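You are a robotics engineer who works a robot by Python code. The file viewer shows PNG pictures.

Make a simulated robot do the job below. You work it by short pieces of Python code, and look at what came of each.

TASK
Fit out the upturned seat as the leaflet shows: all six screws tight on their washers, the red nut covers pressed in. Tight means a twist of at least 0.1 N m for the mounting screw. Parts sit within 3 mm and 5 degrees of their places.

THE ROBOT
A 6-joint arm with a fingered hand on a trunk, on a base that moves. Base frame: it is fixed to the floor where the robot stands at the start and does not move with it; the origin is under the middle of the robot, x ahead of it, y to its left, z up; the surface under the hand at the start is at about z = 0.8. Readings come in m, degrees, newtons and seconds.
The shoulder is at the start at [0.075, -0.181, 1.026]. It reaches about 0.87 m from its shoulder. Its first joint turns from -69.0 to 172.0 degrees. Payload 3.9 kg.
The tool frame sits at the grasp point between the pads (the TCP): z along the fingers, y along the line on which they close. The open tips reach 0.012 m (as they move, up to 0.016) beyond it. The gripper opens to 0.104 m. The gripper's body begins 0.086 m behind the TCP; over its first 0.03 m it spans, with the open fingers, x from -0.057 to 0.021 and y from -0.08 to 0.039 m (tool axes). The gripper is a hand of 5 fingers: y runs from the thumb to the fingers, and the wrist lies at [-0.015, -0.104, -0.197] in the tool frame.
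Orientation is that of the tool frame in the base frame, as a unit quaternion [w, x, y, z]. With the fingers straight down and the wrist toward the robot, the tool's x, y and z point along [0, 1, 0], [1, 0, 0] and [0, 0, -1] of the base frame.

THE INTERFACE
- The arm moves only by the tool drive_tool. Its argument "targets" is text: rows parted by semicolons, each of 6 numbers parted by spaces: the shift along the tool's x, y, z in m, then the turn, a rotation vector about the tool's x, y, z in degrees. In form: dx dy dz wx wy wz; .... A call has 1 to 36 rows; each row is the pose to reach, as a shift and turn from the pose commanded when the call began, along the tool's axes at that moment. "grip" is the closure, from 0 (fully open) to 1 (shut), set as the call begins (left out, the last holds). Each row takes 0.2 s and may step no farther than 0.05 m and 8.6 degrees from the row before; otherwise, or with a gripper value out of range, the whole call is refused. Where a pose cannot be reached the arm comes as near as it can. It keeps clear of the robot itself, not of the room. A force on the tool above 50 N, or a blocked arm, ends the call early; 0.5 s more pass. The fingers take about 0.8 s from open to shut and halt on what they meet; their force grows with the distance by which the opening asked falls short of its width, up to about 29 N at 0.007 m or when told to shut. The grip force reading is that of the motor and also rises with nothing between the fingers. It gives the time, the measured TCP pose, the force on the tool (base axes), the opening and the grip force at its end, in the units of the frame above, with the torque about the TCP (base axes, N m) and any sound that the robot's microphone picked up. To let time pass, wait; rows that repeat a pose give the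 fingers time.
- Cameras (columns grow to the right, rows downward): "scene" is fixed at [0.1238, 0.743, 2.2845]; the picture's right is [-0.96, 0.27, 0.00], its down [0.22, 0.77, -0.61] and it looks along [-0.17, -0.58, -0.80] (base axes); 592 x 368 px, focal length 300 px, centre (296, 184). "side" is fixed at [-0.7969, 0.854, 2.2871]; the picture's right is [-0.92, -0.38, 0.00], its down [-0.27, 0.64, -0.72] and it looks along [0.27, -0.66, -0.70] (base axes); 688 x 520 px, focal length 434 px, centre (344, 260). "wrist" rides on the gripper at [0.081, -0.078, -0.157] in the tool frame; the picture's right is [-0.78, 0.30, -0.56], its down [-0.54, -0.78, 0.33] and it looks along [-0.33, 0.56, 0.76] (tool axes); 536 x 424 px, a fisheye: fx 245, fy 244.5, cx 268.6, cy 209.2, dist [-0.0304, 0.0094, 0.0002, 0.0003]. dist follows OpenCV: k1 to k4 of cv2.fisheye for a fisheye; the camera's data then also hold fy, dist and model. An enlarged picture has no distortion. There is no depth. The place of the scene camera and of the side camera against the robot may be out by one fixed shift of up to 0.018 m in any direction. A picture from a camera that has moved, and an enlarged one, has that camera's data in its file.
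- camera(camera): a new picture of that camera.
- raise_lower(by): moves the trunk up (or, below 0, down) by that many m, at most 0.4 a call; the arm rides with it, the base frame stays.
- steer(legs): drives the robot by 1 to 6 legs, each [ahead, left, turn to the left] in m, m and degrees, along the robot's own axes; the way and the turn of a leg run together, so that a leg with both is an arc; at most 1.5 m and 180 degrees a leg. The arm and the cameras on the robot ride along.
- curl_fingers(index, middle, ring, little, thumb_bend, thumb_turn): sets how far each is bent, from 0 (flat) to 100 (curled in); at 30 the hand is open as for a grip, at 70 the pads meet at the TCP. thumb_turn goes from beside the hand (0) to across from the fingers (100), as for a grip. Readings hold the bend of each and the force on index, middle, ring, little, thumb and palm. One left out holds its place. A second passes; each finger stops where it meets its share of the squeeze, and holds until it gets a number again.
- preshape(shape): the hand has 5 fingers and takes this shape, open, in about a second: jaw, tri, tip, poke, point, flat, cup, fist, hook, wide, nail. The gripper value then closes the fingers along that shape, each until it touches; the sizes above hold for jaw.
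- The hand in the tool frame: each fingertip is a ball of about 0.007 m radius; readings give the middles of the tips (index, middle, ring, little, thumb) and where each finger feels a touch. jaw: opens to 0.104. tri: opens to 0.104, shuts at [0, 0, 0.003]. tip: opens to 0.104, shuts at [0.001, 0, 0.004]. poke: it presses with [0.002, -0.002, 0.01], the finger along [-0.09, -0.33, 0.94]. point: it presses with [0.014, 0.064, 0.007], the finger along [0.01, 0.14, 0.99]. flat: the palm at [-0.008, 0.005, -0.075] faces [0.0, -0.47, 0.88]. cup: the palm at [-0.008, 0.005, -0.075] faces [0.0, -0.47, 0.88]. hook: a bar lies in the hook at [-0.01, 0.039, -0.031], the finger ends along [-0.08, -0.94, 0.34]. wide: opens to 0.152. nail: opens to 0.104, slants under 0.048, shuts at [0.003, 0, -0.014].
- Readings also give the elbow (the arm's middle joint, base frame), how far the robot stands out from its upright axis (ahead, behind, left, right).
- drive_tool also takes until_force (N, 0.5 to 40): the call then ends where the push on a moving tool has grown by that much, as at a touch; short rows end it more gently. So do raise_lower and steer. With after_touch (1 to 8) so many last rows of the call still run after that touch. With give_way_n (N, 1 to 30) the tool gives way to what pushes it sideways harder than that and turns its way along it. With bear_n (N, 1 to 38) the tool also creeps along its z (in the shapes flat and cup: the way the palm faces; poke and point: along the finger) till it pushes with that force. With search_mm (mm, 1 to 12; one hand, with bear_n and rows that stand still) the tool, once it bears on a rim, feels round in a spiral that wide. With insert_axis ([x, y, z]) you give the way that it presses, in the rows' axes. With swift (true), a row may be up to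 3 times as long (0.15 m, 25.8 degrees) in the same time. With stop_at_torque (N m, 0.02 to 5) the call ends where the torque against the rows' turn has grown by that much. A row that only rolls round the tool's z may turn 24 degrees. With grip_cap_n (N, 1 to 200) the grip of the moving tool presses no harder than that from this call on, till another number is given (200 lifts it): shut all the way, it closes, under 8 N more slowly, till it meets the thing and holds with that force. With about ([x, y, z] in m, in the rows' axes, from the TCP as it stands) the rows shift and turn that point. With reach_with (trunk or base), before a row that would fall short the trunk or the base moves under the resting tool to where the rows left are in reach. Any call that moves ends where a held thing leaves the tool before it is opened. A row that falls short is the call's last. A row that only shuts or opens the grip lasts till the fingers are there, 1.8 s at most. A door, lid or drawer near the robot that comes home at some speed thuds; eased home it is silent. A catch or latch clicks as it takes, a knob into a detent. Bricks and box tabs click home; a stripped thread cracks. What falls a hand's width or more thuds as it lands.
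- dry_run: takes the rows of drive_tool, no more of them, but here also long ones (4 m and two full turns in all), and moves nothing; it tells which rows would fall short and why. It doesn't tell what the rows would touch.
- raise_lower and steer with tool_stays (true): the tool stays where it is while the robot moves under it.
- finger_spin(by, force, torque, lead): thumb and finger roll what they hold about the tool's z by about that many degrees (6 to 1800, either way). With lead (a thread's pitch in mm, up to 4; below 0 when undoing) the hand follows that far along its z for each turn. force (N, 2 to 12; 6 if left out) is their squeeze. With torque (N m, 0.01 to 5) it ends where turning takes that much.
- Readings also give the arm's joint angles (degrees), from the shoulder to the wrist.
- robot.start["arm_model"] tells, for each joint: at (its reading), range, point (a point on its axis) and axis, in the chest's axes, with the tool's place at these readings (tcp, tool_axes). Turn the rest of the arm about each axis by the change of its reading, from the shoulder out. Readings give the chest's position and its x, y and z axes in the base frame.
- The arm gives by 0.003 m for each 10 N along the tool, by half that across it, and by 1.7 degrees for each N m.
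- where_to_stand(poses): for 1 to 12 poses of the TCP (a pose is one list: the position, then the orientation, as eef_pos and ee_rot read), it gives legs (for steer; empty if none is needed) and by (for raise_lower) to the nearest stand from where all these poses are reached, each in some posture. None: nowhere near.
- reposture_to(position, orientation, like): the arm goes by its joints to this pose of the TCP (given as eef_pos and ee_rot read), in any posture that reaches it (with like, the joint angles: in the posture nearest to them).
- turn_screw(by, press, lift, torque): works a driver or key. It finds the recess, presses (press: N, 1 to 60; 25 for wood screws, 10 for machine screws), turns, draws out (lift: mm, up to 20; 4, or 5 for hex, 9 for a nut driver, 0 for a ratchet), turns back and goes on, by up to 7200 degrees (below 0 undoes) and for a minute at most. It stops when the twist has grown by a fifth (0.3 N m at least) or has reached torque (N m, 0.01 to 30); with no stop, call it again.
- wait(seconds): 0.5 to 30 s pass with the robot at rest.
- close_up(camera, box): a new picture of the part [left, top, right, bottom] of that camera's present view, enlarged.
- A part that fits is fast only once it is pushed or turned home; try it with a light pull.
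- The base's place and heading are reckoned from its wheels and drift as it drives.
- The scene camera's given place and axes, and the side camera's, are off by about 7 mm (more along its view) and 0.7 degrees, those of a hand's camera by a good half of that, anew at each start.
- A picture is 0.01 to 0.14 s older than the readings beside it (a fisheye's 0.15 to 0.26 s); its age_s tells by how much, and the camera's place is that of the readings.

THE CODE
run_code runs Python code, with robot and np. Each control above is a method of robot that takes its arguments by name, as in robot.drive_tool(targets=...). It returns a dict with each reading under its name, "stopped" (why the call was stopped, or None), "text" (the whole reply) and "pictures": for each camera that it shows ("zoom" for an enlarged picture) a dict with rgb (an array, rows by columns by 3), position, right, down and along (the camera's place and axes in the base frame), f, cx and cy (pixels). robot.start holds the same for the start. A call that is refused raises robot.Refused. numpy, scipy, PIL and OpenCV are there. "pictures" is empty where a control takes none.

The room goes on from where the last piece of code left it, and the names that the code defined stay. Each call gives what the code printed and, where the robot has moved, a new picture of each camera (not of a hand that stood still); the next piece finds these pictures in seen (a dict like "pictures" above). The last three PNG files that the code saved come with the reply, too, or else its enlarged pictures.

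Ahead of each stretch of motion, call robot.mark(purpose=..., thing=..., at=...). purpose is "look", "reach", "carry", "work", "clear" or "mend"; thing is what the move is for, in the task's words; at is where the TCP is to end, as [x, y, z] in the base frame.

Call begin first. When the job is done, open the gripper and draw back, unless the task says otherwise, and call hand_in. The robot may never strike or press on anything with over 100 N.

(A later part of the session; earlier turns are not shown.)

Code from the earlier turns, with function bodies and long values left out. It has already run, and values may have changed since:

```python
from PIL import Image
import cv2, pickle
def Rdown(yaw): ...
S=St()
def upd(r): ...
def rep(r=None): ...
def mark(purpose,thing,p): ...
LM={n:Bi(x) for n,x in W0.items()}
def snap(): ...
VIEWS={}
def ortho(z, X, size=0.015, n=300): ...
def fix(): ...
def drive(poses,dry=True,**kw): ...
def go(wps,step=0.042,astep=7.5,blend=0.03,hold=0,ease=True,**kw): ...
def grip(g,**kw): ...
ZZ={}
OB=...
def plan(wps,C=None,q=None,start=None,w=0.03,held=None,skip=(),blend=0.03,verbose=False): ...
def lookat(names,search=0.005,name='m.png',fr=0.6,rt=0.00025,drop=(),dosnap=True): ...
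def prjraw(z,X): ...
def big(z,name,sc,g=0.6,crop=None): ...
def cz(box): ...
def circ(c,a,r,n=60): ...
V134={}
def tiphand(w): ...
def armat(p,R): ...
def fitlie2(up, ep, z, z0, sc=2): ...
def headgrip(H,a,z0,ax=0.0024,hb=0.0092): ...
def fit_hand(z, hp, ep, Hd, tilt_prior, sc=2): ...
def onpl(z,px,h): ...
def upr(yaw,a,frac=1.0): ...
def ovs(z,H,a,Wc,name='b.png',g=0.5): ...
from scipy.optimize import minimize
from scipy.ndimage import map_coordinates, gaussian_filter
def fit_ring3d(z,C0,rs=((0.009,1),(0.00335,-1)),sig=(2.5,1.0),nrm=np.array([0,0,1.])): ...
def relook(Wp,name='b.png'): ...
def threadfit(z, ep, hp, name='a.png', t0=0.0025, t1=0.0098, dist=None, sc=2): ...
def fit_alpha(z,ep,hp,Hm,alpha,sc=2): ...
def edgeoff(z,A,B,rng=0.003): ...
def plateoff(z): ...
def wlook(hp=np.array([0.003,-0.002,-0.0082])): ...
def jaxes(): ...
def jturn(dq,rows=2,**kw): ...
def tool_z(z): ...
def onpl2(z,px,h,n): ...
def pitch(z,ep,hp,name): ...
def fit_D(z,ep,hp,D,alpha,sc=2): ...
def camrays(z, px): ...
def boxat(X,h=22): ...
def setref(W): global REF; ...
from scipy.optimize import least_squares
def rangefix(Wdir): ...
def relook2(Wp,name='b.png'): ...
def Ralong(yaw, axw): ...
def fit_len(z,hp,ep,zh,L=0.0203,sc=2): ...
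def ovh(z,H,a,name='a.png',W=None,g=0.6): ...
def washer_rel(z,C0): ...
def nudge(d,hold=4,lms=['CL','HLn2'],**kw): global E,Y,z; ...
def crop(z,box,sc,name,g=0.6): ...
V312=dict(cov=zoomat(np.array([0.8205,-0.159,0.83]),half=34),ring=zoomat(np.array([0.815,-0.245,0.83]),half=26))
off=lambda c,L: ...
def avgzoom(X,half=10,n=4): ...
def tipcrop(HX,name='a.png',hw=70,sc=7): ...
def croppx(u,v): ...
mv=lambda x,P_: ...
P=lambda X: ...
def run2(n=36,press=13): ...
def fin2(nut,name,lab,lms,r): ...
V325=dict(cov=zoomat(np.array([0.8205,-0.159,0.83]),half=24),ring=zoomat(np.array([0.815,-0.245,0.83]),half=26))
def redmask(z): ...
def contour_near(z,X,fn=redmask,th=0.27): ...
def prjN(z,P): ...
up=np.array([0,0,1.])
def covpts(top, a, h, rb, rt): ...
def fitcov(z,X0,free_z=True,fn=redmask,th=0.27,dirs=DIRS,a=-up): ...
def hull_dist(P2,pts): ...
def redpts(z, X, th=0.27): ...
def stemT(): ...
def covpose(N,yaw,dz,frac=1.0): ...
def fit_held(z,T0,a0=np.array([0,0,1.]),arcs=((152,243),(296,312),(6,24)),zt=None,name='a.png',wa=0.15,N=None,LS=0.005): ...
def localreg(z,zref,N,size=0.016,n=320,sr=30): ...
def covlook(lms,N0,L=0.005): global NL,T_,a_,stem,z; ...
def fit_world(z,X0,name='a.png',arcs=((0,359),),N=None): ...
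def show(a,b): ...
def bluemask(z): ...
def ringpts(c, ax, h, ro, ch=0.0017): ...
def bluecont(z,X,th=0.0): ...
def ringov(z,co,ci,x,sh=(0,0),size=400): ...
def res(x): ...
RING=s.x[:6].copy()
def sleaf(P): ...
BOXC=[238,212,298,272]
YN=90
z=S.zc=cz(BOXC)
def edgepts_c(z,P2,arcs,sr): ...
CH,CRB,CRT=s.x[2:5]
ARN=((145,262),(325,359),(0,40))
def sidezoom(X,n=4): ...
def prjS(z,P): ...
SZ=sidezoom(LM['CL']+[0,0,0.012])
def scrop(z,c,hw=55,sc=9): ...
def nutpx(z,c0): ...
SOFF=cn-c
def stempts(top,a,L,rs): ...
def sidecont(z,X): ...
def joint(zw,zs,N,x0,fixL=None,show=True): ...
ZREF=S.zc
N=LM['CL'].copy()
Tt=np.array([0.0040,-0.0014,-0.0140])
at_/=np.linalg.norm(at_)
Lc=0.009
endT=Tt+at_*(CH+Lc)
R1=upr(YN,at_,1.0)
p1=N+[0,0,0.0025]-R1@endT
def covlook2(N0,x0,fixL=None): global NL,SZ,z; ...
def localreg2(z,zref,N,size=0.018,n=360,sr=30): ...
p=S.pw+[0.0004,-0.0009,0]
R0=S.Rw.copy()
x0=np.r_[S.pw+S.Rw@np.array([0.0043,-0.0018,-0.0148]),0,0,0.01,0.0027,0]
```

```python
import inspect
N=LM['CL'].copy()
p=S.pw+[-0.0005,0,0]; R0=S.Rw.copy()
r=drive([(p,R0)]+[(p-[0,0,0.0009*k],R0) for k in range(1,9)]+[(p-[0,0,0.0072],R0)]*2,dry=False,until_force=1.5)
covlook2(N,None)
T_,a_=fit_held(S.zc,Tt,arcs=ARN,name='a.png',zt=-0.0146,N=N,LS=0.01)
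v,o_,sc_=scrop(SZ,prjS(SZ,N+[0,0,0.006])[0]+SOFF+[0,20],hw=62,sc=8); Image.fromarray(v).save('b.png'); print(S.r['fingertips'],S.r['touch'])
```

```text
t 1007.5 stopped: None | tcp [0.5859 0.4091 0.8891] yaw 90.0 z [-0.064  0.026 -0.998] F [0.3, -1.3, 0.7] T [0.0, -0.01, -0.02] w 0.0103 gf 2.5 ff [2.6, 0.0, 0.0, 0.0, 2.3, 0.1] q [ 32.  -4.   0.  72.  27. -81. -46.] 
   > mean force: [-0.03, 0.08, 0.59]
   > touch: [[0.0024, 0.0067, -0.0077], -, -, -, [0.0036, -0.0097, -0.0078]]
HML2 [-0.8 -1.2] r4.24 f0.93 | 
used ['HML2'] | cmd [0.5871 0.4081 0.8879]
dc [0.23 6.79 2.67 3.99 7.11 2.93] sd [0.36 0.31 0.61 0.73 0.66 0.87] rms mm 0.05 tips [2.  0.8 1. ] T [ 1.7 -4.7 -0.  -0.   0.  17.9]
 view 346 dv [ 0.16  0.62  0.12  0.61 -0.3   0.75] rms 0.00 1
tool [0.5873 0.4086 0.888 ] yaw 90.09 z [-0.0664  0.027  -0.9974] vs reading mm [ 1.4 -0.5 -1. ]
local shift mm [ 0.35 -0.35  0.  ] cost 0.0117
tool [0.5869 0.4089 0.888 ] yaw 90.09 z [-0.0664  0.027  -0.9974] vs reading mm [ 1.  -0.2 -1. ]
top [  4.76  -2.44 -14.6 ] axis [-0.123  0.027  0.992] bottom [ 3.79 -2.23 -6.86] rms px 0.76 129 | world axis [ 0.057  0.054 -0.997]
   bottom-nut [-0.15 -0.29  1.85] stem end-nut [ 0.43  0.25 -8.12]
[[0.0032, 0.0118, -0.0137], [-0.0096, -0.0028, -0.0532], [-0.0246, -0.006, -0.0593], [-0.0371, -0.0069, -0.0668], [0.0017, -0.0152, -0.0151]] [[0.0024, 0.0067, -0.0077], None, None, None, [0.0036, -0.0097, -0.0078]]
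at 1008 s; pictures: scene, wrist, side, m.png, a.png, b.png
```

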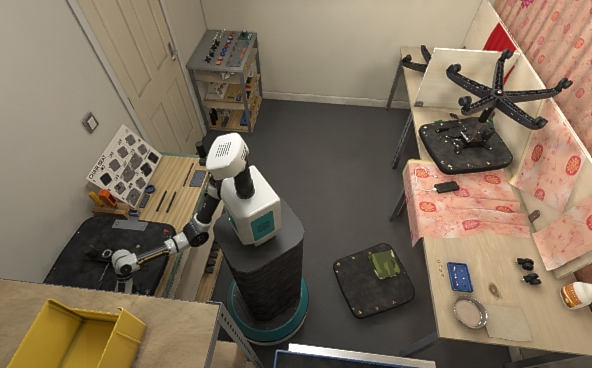

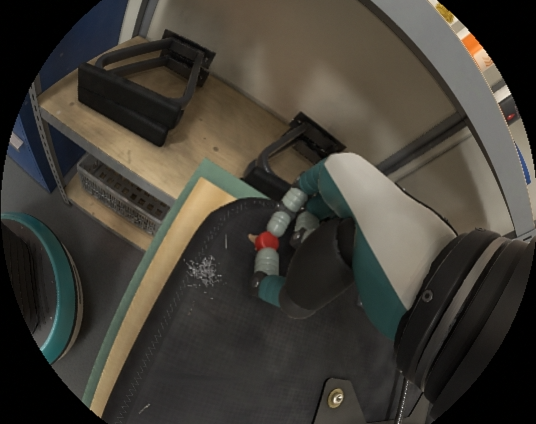

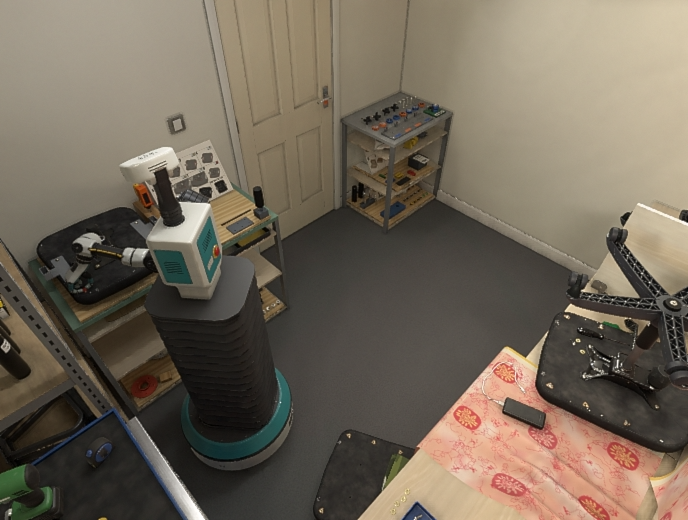

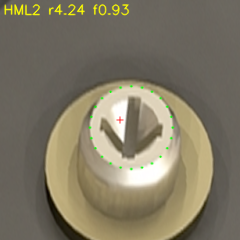

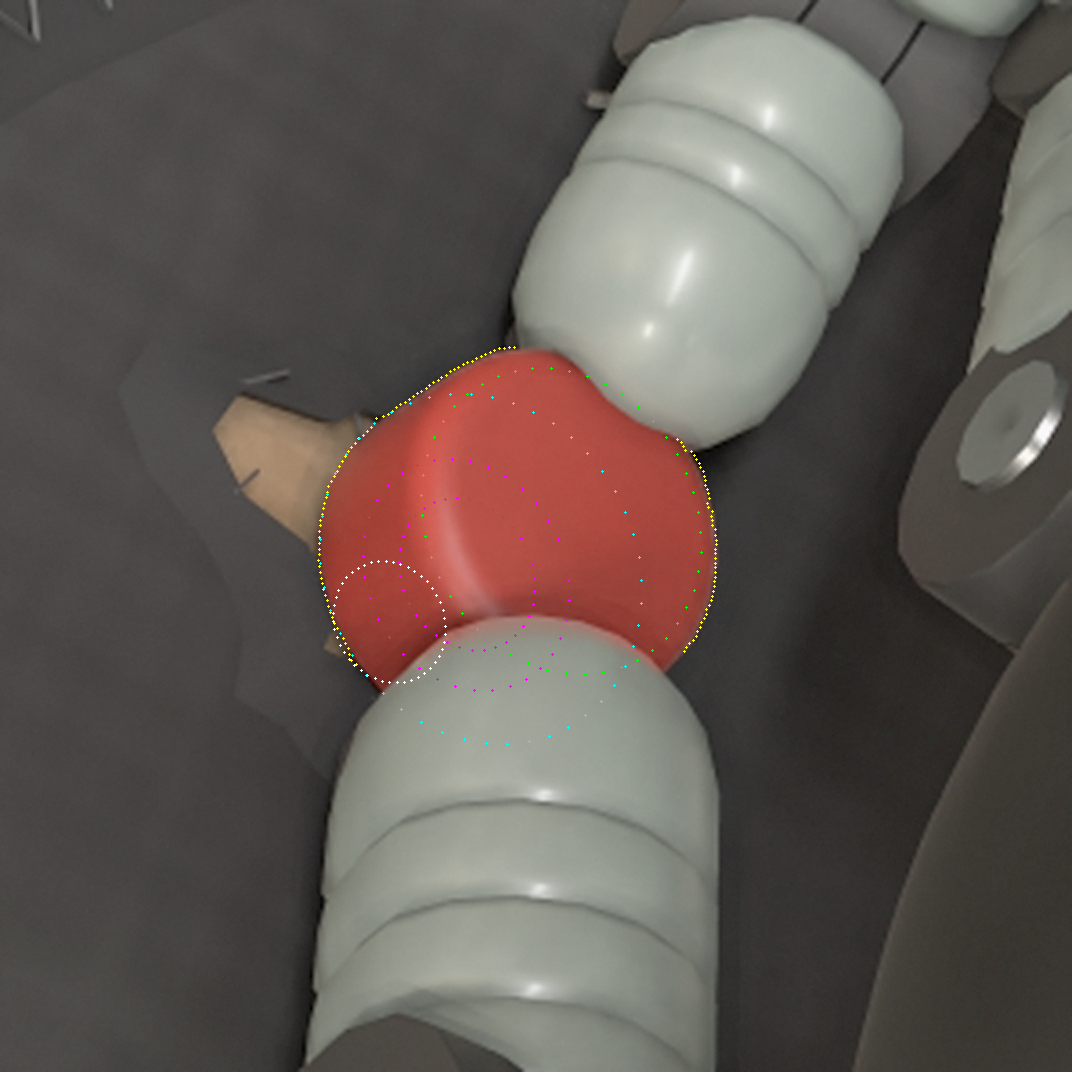

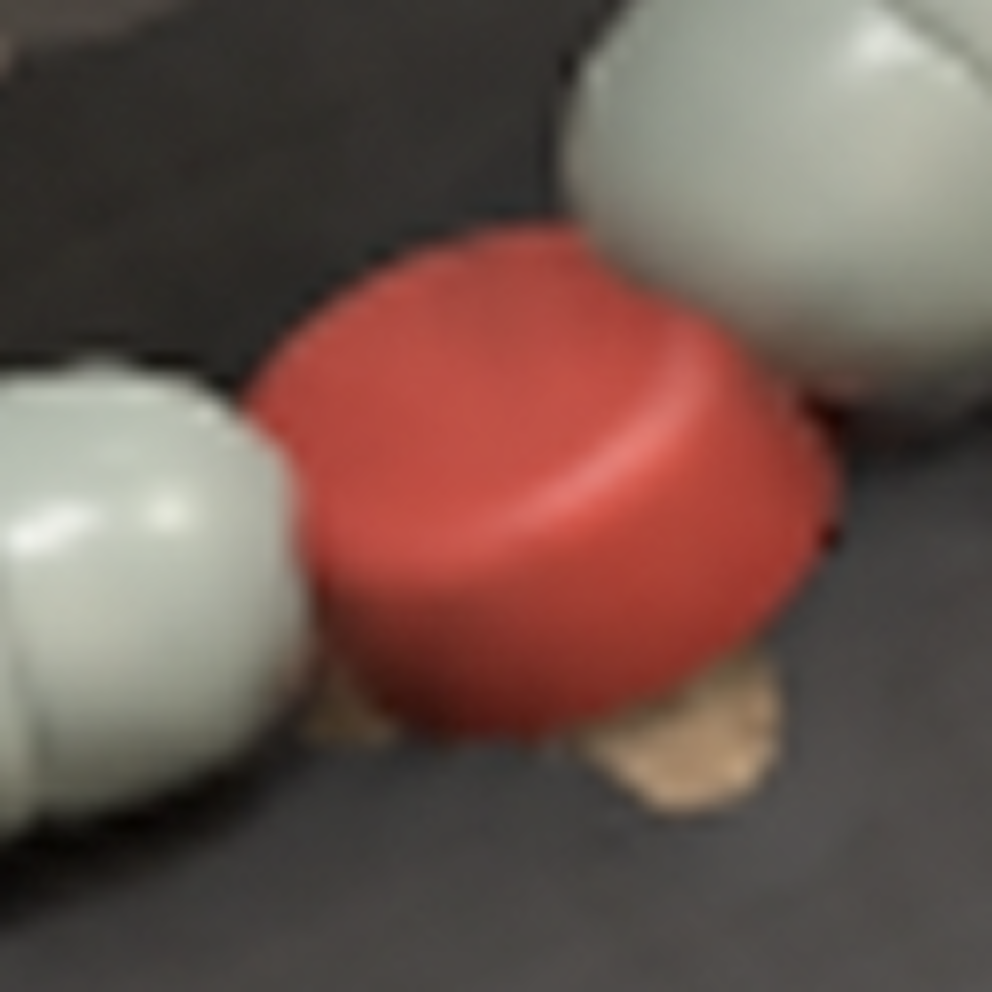

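```python
mark('work','second red nut cover',N+[0,0,0.0186])
grip(0.76)
p0,R0=S.pw.copy(),S.Rw.copy(); R1=Rdown(YN)
PK=np.array([0.003,0.003,0.012]); top=N+[0,0,0.0105]; p=top-R1@PK
print(p,p0)
go([(p0+[0,0,0.012],R0),(np.r_[p[:2],p[2]+0.008],R1)],step=0.009,astep=2,blend=0.004,hold=1)
r=upd(robot.preshape(shape='poke')); rep(); print(r['fingertips'],r['bend'])
covlook2(N,None); z=S.zc=cz([226,216,286,276]); big(z,'a.png',2,0.7)
v,o_,sc_=scrop(SZ,prjS(SZ,N+[0,0,0.006])[0]+SOFF+[0,20],hw=82,sc=6); Image.fromarray(v).save('b.png')
print((S.pw+S.Rw@PK-top)*1000)
```

```text
t 1008.8 stopped: None | tcp [0.5871 0.4092 0.8889] yaw 90.0 z [-0.066  0.025 -0.997] F [0.3, -0.7, 0.5] T [0.0, -0.02, 0.03] w 0.025 gf 0.1 ff [0.0, 0.0, 0.0, 0.1, 0.1, 0.1] q [ 32.  -4.   0.  72.  27. -81. -46.] 
   > mean force: [0.13, 0.02, 0.48]
[0.5868 0.4038 0.9157] [0.5869 0.4089 0.888 ]
t 1010.4 stopped: None | tcp [0.5849 0.4053 0.9232] yaw 90.1 z [-0.004  0.001 -1.   ] F [0.7, 0.2, 0.6] T [-0.02, 0.01, 0.03] w 0.025 gf 0.1 ff [0.0, 0.1, 0.0, 0.0, 0.0, 0.0] q [ 32.  -5.   0.  80.  22. -86. -45.] 
t 1012.0 stopped: None | tcp [0.585  0.4052 0.9235] yaw 90.1 z [-0.004  0.001 -1.   ] F [0.4, -0.3, 0.2] T [-0.01, -0.01, 0.01] w 0.0001 gf 0.0 ff [0.0, 0.0, 0.0, 0.0, 0.0, 0.0] q [ 32.  -5.   0.  80.  22. -86. -45.] 
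[[0.0014, 0.0058, 0.0051], [-0.0086, -0.0032, -0.0449], [-0.0251, -0.0052, -0.0516], [-0.0375, -0.0094, -0.0566], [0.0099, 0.0003, -0.0394]] [67.0, 92.0, 93.0, 93.0, 100.0, 96.0]
HML2 [-0.1 -0.6] r4.36 f0.96 | 
used ['HML2'] | cmd [0.5868 0.4038 0.9237]
dc [0.23 6.79 2.67 3.99 7.11 2.93] sd [0.36 0.31 0.61 0.73 0.66 0.87] rms mm 0.05 tips [2.  0.8 1. ] T [ 1.7 -4.7 -0.  -0.   0.  17.9]
 view 347 dv [ 0.07  0.33  0.04  0.41 -0.15  0.43] rms 0.00 1
tool [0.5862 0.4039 0.9229] yaw 90.05 z [-0.0062  0.0006 -1.    ] vs reading mm [ 1.2 -1.4 -0.6]
local shift mm [ 0.75 -0.04  0.  ] cost 0.022
tool [0.5854 0.4039 0.9229] yaw 90.05 z [-0.0062  0.0006 -1.    ] vs reading mm [ 0.5 -1.3 -0.6]
[-1.4156  0.1335  7.1712]
at 1012 s; pictures: scene, wrist, side, m.png, a.png, b.png
```

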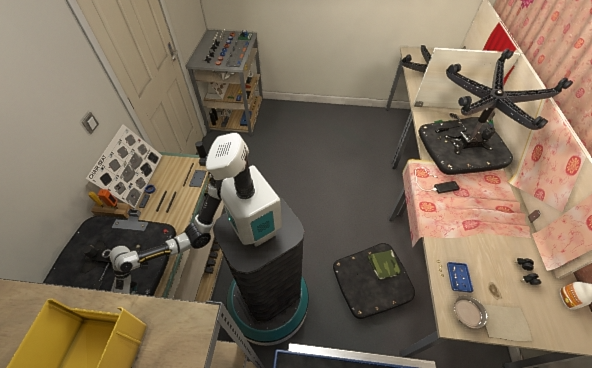

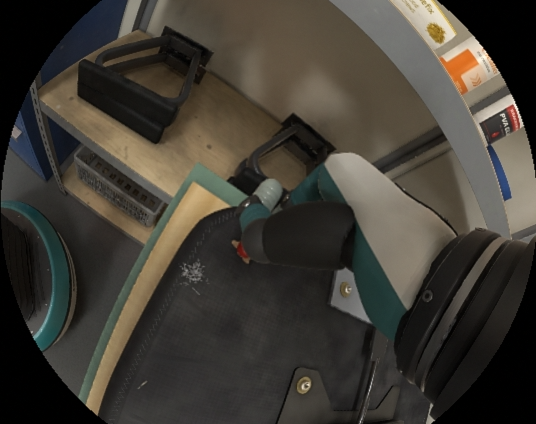

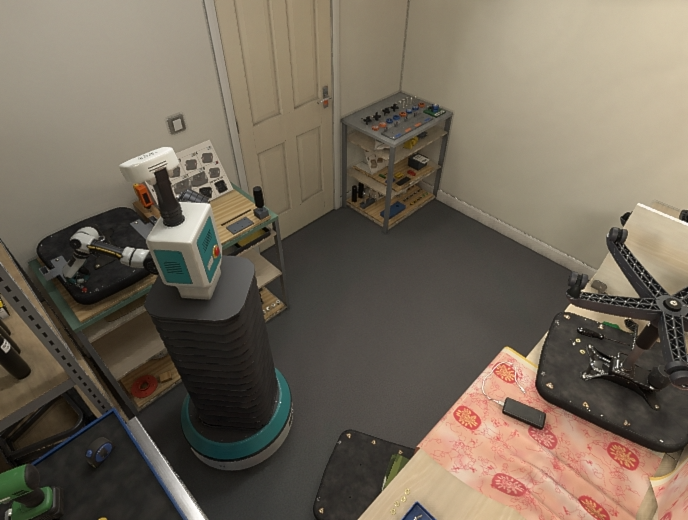

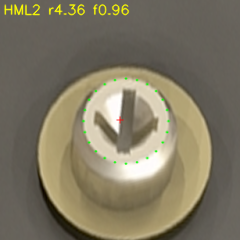

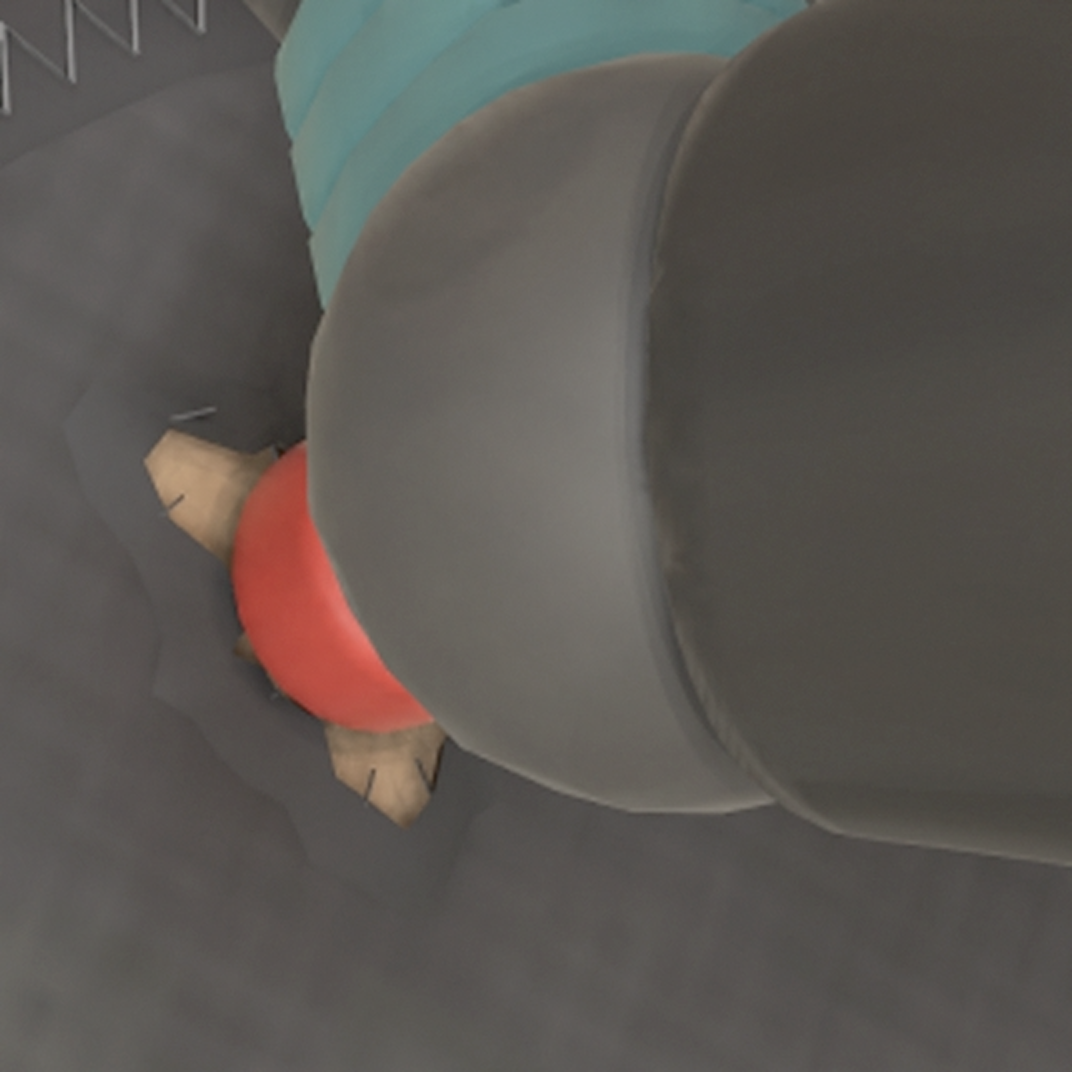

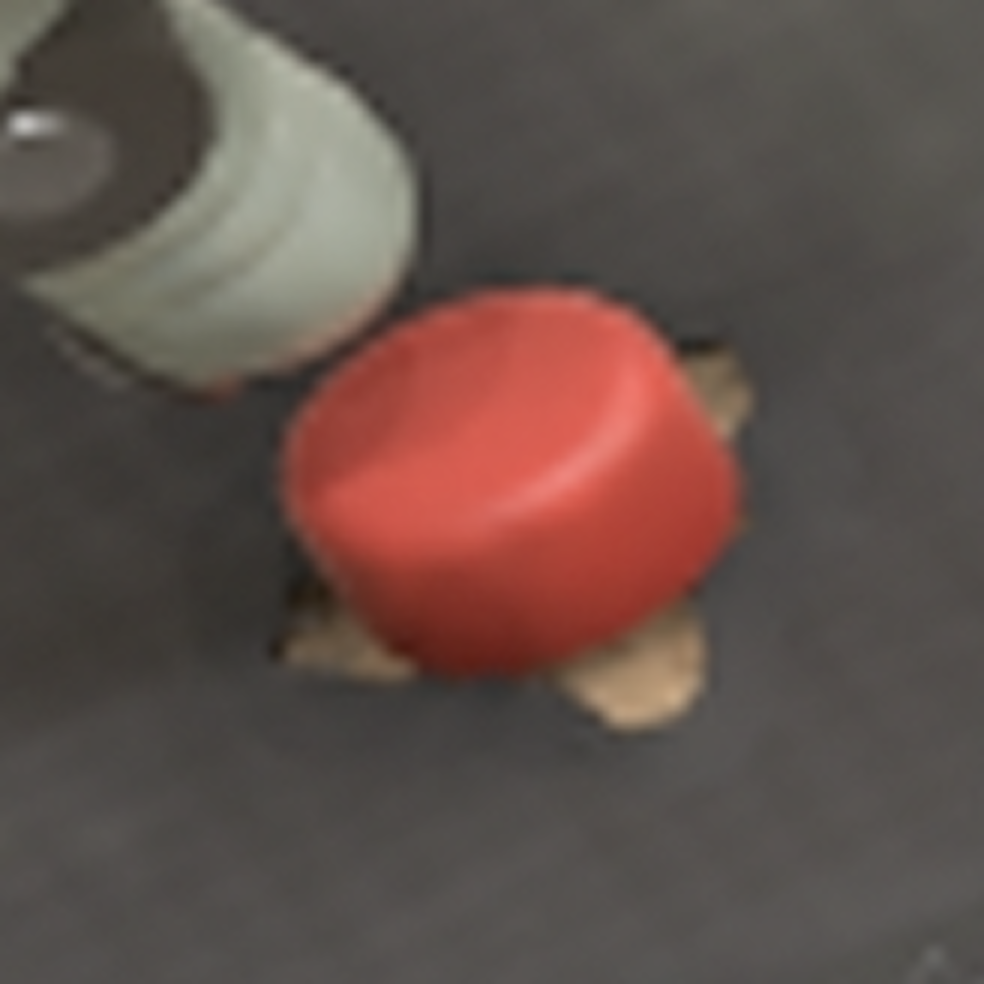

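```python
p=top-S.Rw@PK; R1=S.Rw.copy()
ps=[(np.r_[p[:2]-[0.0004,0],S.pw[2]-dz],R1) for dz in(0.002,0.004,0.0055,0.0065,0.0073,0.0081,0.0089,0.0097,0.0105,0.0113,0.012)]
r=drive(ps,dry=False,until_force=2.5); print(r['text'][:300])
covlook2(N,None); z=S.zc=cz([226,216,286,276]); big(z,'a.png',2,0.7)
v,o_,sc_=scrop(SZ,prjS(SZ,N+[0,0,0.006])[0]+SOFF+[0,20],hw=82,sc=6); Image.fromarray(v).save('b.png')
if S.r['touch'][0]: print('touch - nut',(S.pw+S.Rw@np.array(S.r['touch'][0])-N)*1000)
```

```text
t 1014.8 stopped: stopped in row 11: the force on the tool changed by as much as was asked; the commanded pose now lies on the row's line, as far along as the tool got | tcp [0.5875 0.4033 0.9137] yaw 90.1 z [-0.004  0.001 -1.   ] F [0.1, -0.2, 0.6] T [0.0, 0.0, 0.01] w 0.0001 gf 0.0 ff [0.3, 0.1, 0.0, 0.0, 0.0, 0.1] q [ 32.  -5.   0.  78.  23. -84. -46.] 
   > touch: [[0.005, 0.0046, 0.011], -, -, -, -]
   > heard: snap
   > stopped in row 11: the force on the tool changed by as much as was asked; the commanded pose now lies on the row's line, as far along as the tool got
clock: 1014.8
eef_pos: [0.6988, 0.1458, 0.9137]
ee_rot: [-0.002, 0.199, 0.98, 0.001]
force: [0.1, -0.2, 0.6]
wrist_torque: [0.0, 0.0, 0.01]
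grip_width: 0.0001
grip_force: 0.0
shape: poke
bend: [71.0, 93.0, 95.0, 96.0, 100.0, 100.0]
finger forces: [0.3, 0.1, 0.0, 0.0, 0.0, 0.1]
fingertips: [[0.0014, 
HML2 [-1.1 -0. ] r4.36 f0.94 | 
used ['HML2'] | cmd [0.5875 0.4033 0.9137]
dc [0.24 6.79 2.67 3.99 7.1  2.92] sd [0.36 0.31 0.61 0.73 0.66 0.87] rms mm 0.05 tips [2.  0.8 1. ] T [ 1.7 -4.7 -0.  -0.   0.  17.9]
 view 348 dv [ 0.34  0.06  0.35  0.04 -0.84  0.12] rms 0.00 1
tool [0.5878 0.4039 0.9134] yaw 90.05 z [-0.0068  0.0012 -1.    ] vs reading mm [ 0.3  0.6 -0.3]
local shift mm [0.05 0.12 0.  ] cost 0.012
tool [0.5877 0.4037 0.9134] yaw 90.05 z [-0.0068  0.0012 -1.    ] vs reading mm [ 0.2  0.5 -0.3]
touch - nut [-1.0956  1.5741  9.1862]
at 1015 s; pictures: scene, wrist, side, m.png, a.png, b.png
```

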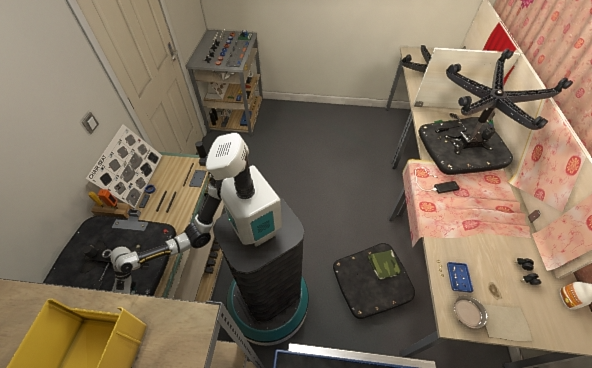

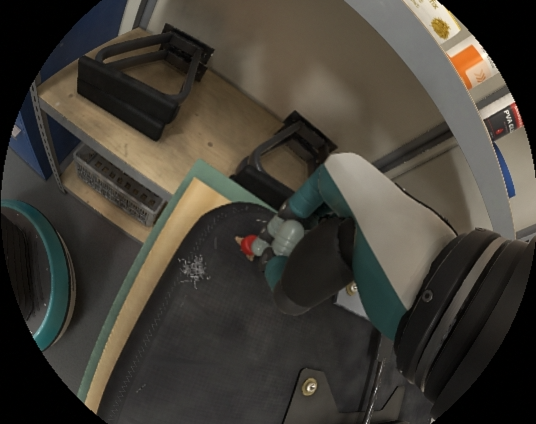

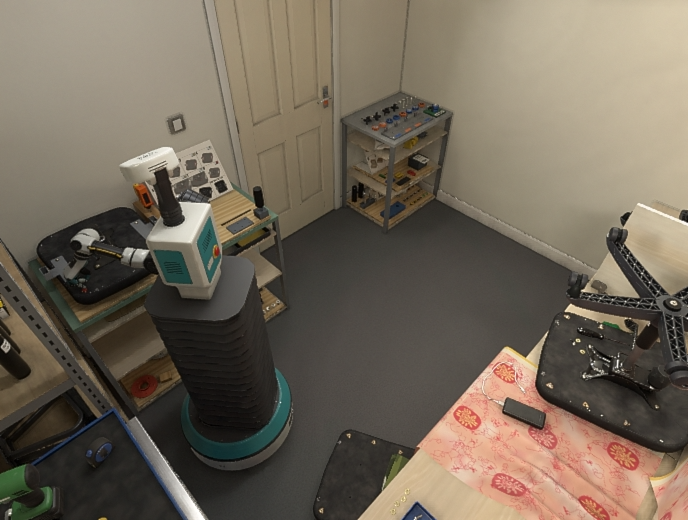

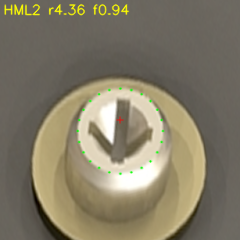

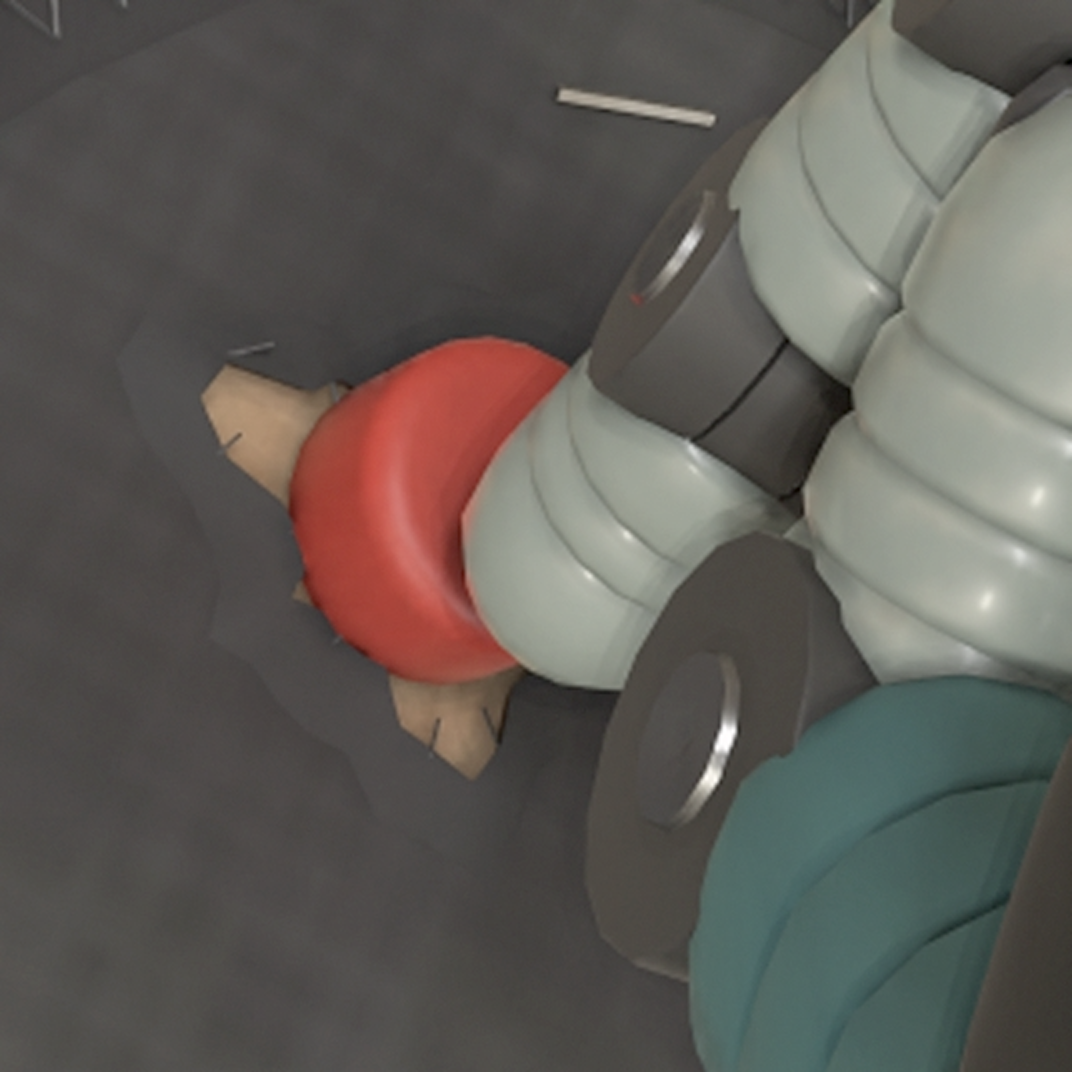

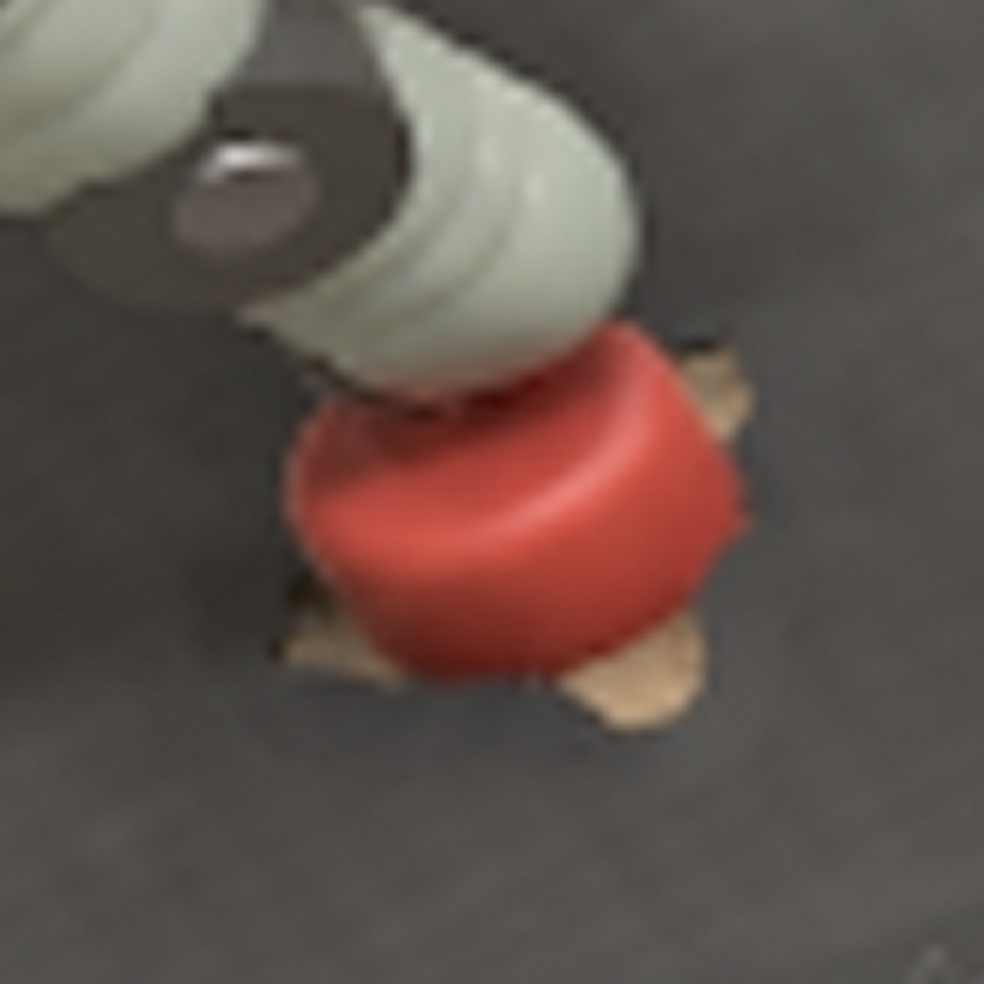

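```python
p0,R0=S.pw.copy(),S.Rw.copy()
r=drive([(p0-[0,0,0.0008*k],R0) for k in range(1,9)],dry=False,until_force=9)
covlook2(N,None); z=S.zc=cz([226,216,286,276]); big(z,'a.png',2,0.7)
v,o_,sc_=scrop(SZ,prjS(SZ,N+[0,0,0.006])[0]+SOFF+[0,20],hw=82,sc=6); Image.fromarray(v).save('b.png')
if S.r['touch'][0]: print('touch - nut',(S.pw+S.Rw@np.array(S.r['touch'][0])-N)*1000)
```

```text
t 1017.2 stopped: stopped in row 8: the force on the tool changed by as much as was asked; the commanded pose now lies on the row's line, as far along as the tool got | tcp [0.588  0.4058 0.9146] yaw 90.0 z [-0.003  0.005 -1.   ] F [0.0, -0.2, 1.7] T [-0.01, 0.0, -0.04] w 0.0001 gf 0.0 ff [3.1, 0.0, 0.0, 0.1, 0.0, 0.0] q [ 31.  -5.   0.  78.  23. -84. -46.] 
   > touch: [[0.005, 0.004, 0.011], -, -, -, -]
   > stopped in row 8: the force on the tool changed by as much as was asked; the commanded pose now lies on the row's line, as far along as the tool got
HML2 [-0.9 -0.7] r4.34 f0.96 | 
used ['HML2'] | cmd [0.588  0.4058 0.9146]
dc [0.24 6.79 2.67 4.   7.1  2.91] sd [0.36 0.31 0.61 0.73 0.66 0.87] rms mm 0.05 tips [2.  0.8 1. ] T [ 1.7 -4.7 -0.  -0.   0.  17.9]
 view 349 dv [ 0.28  0.47  0.26  0.52 -0.67  0.61] rms 0.00 1
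tool [0.5884 0.404  0.9128] yaw 90.09 z [-0.0065  0.0056 -1.    ] vs reading mm [ 0.4 -1.9 -1.7]
local shift mm [ 0.66 -0.67  0.  ] cost 0.0123
tool [0.5877 0.4047 0.9128] yaw 90.09 z [-0.0065  0.0056 -1.    ] vs reading mm [-0.2 -1.2 -1.7]
touch - nut [-1.1127  1.9566  8.6882]
at 1017 s; pictures: scene, wrist, side, m.png, a.png, b.png
```

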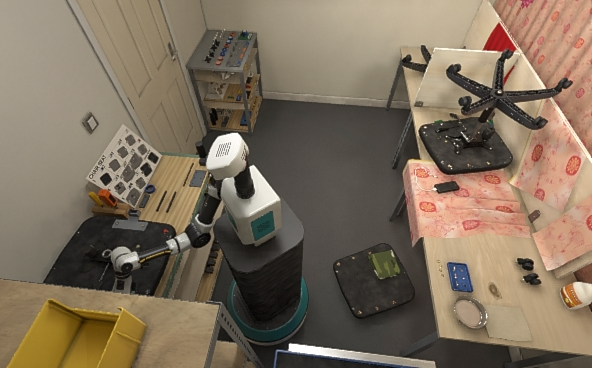

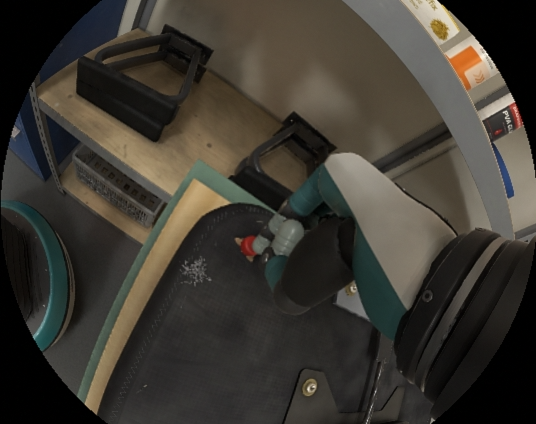

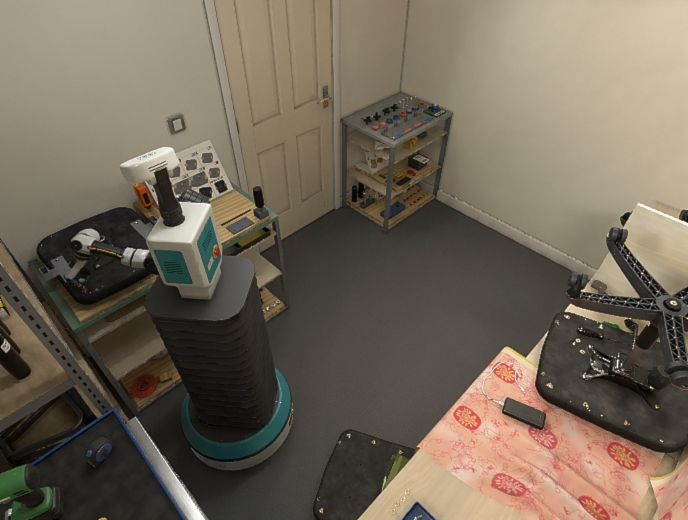

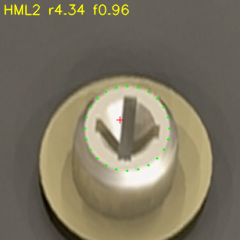

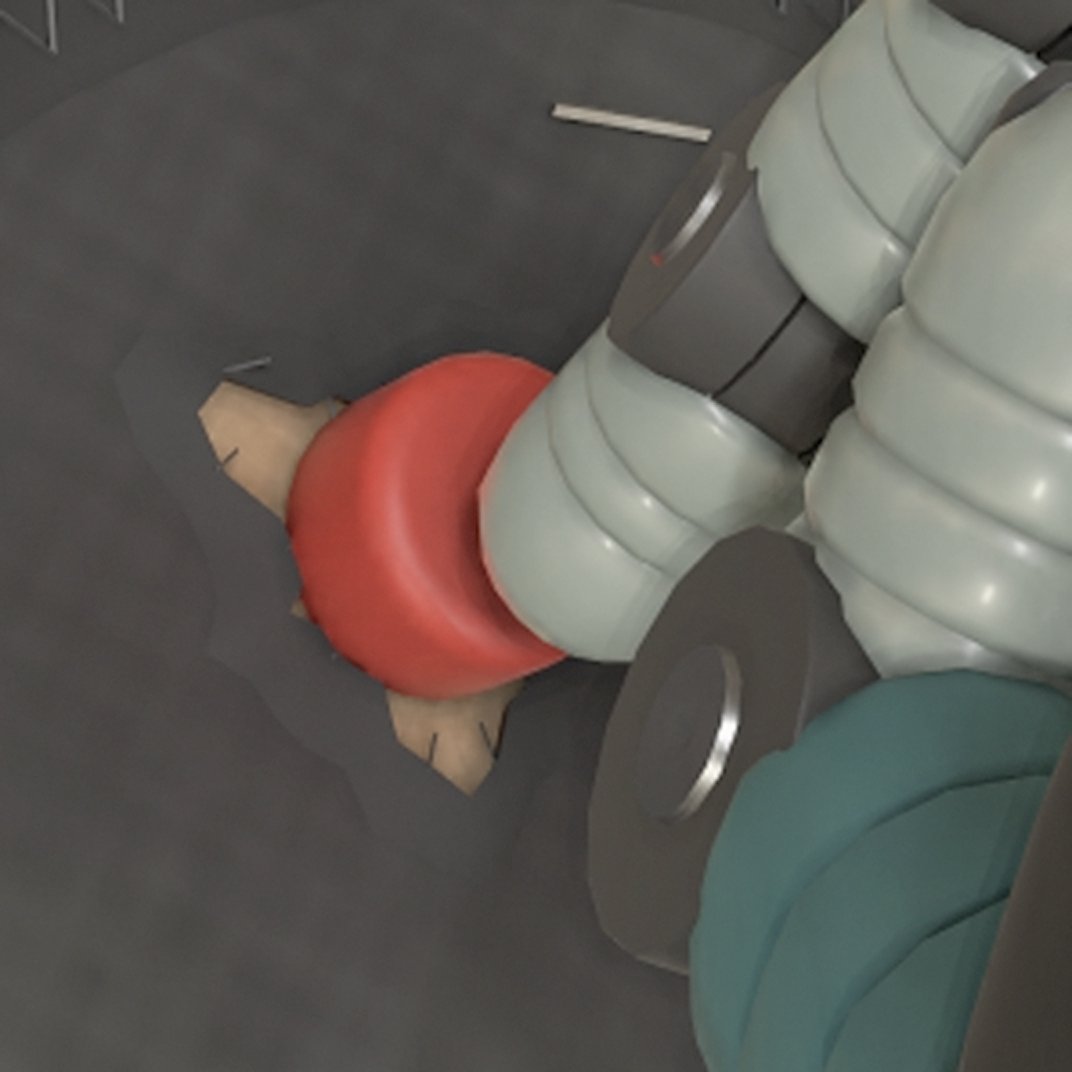

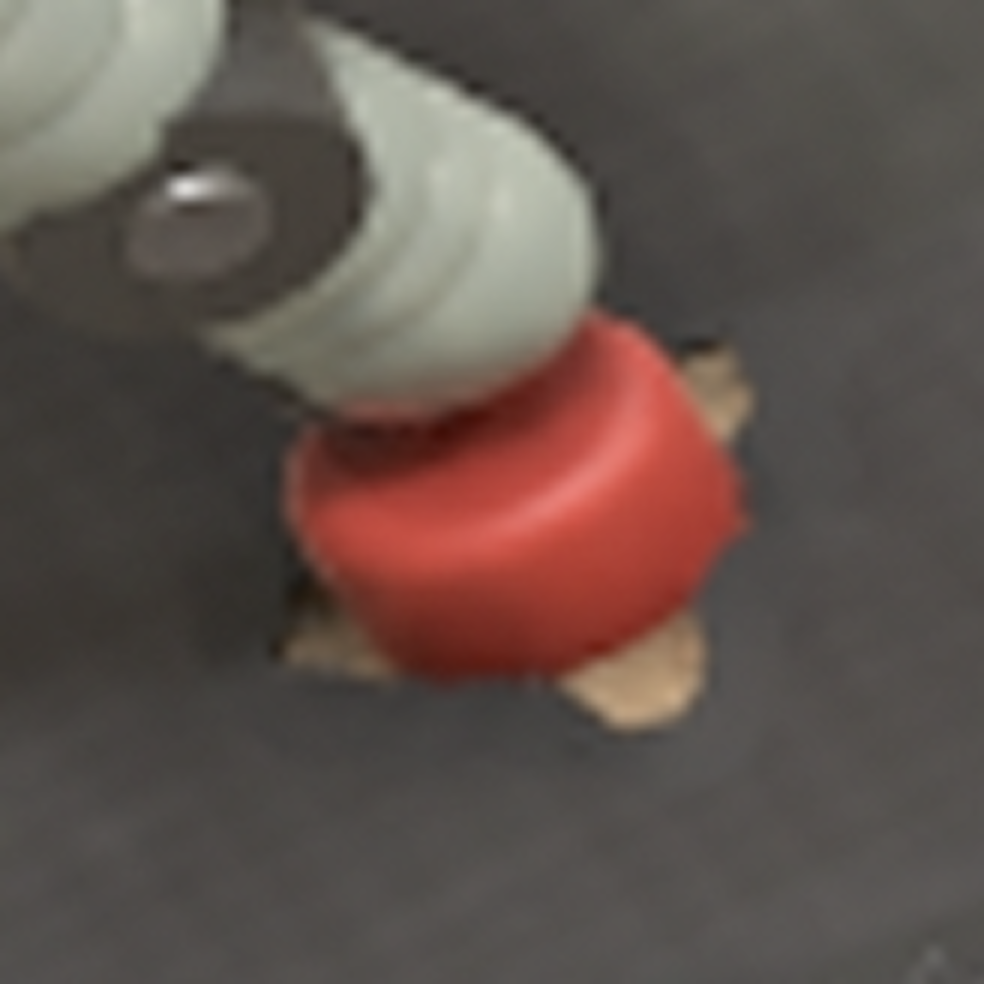

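```python
print(V134.keys(), type(V312), type(V325), type(ZZ))
for nm,o in(('V312',V312),('V325',V325),('ZZ',ZZ)):
    if isinstance(o,dict): print(nm,list(o.keys())[:30])
print([ (k) for k in OB]); print(RING)
ims=[np.clip(V134[k]['rgb'],0,255).astype('uint8') for k in('lift','sock','ring')]
Image.fromarray(np.hstack(ims)).save('a.png')
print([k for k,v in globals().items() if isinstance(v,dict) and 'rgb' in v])
```

```text
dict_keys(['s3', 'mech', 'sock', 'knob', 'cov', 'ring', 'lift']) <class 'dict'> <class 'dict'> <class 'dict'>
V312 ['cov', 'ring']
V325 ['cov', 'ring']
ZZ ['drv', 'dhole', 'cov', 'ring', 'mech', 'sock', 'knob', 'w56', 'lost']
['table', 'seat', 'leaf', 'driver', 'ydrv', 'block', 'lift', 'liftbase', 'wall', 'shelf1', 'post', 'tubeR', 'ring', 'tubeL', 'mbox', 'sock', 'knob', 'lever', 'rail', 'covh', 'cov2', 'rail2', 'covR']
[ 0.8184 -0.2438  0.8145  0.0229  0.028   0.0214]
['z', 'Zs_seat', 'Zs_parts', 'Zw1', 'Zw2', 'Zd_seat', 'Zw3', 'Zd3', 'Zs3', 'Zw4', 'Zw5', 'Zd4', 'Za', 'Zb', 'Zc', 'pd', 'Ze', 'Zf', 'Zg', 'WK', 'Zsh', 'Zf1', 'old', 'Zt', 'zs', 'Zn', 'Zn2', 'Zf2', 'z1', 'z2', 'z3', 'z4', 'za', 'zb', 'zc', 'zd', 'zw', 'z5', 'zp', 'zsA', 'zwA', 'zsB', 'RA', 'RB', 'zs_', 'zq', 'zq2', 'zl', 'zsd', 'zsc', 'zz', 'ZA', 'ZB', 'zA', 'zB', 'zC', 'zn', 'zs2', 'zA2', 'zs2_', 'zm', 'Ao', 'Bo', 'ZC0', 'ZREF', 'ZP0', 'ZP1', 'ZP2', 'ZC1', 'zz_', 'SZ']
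at 1017 s; pictures: a.png
```

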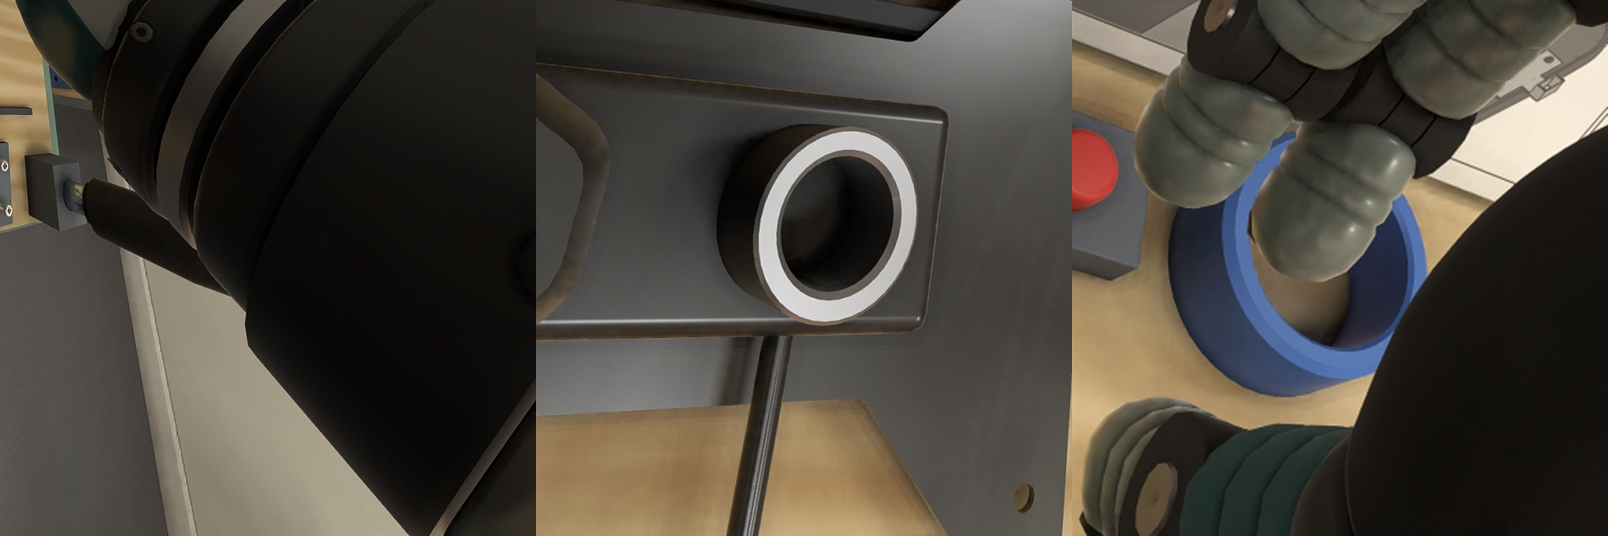

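```python
snap(); fix()
def fz(cam,X,h,n=3):
    c=prjraw(seen[cam],np.array(X,float)); box=[int(c[0])-h,int(c[1])-h,int(c[0])+h,int(c[1])+h]
    zs=[robot.close_up(camera=cam,box=box)['pictures']['zoom'] for _ in range(n)]; zm=dict(zs[0]); zm['rgb']=np.mean([a['rgb'].astype('f4') for a in zs],0); return zm
ZLs=fz('side',(0.55,-0.497,0.91),22); ZLc=fz('scene',(0.55,-0.497,0.91),22)
g=lambda z:np.clip(255*(z['rgb']/255.)**0.7,0,255).astype('uint8')
Image.fromarray(g(ZLs)).save('a.png'); Image.fromarray(g(ZLc)).save('b.png')
ZLf=fz('scene',(0.92,-0.305,0.96),48); Image.fromarray(cv2.resize(np.clip(ZLf['rgb'],0,255).astype('uint8'),None,fx=2,fy=2,interpolation=cv2.INTER_CUBIC)).save('c.png')
print(ZLs['rgb'].shape,ZLc['rgb'].shape)
```

```text
tool [0.588  0.4034 0.9125] yaw 90.05 z [-0.0072  0.0051 -1.    ] vs reading mm [ 0.1 -2.4 -2.1]
(520, 688, 3) (368, 592, 3)
at 1017 s; pictures: a.png, b.png, c.png
```

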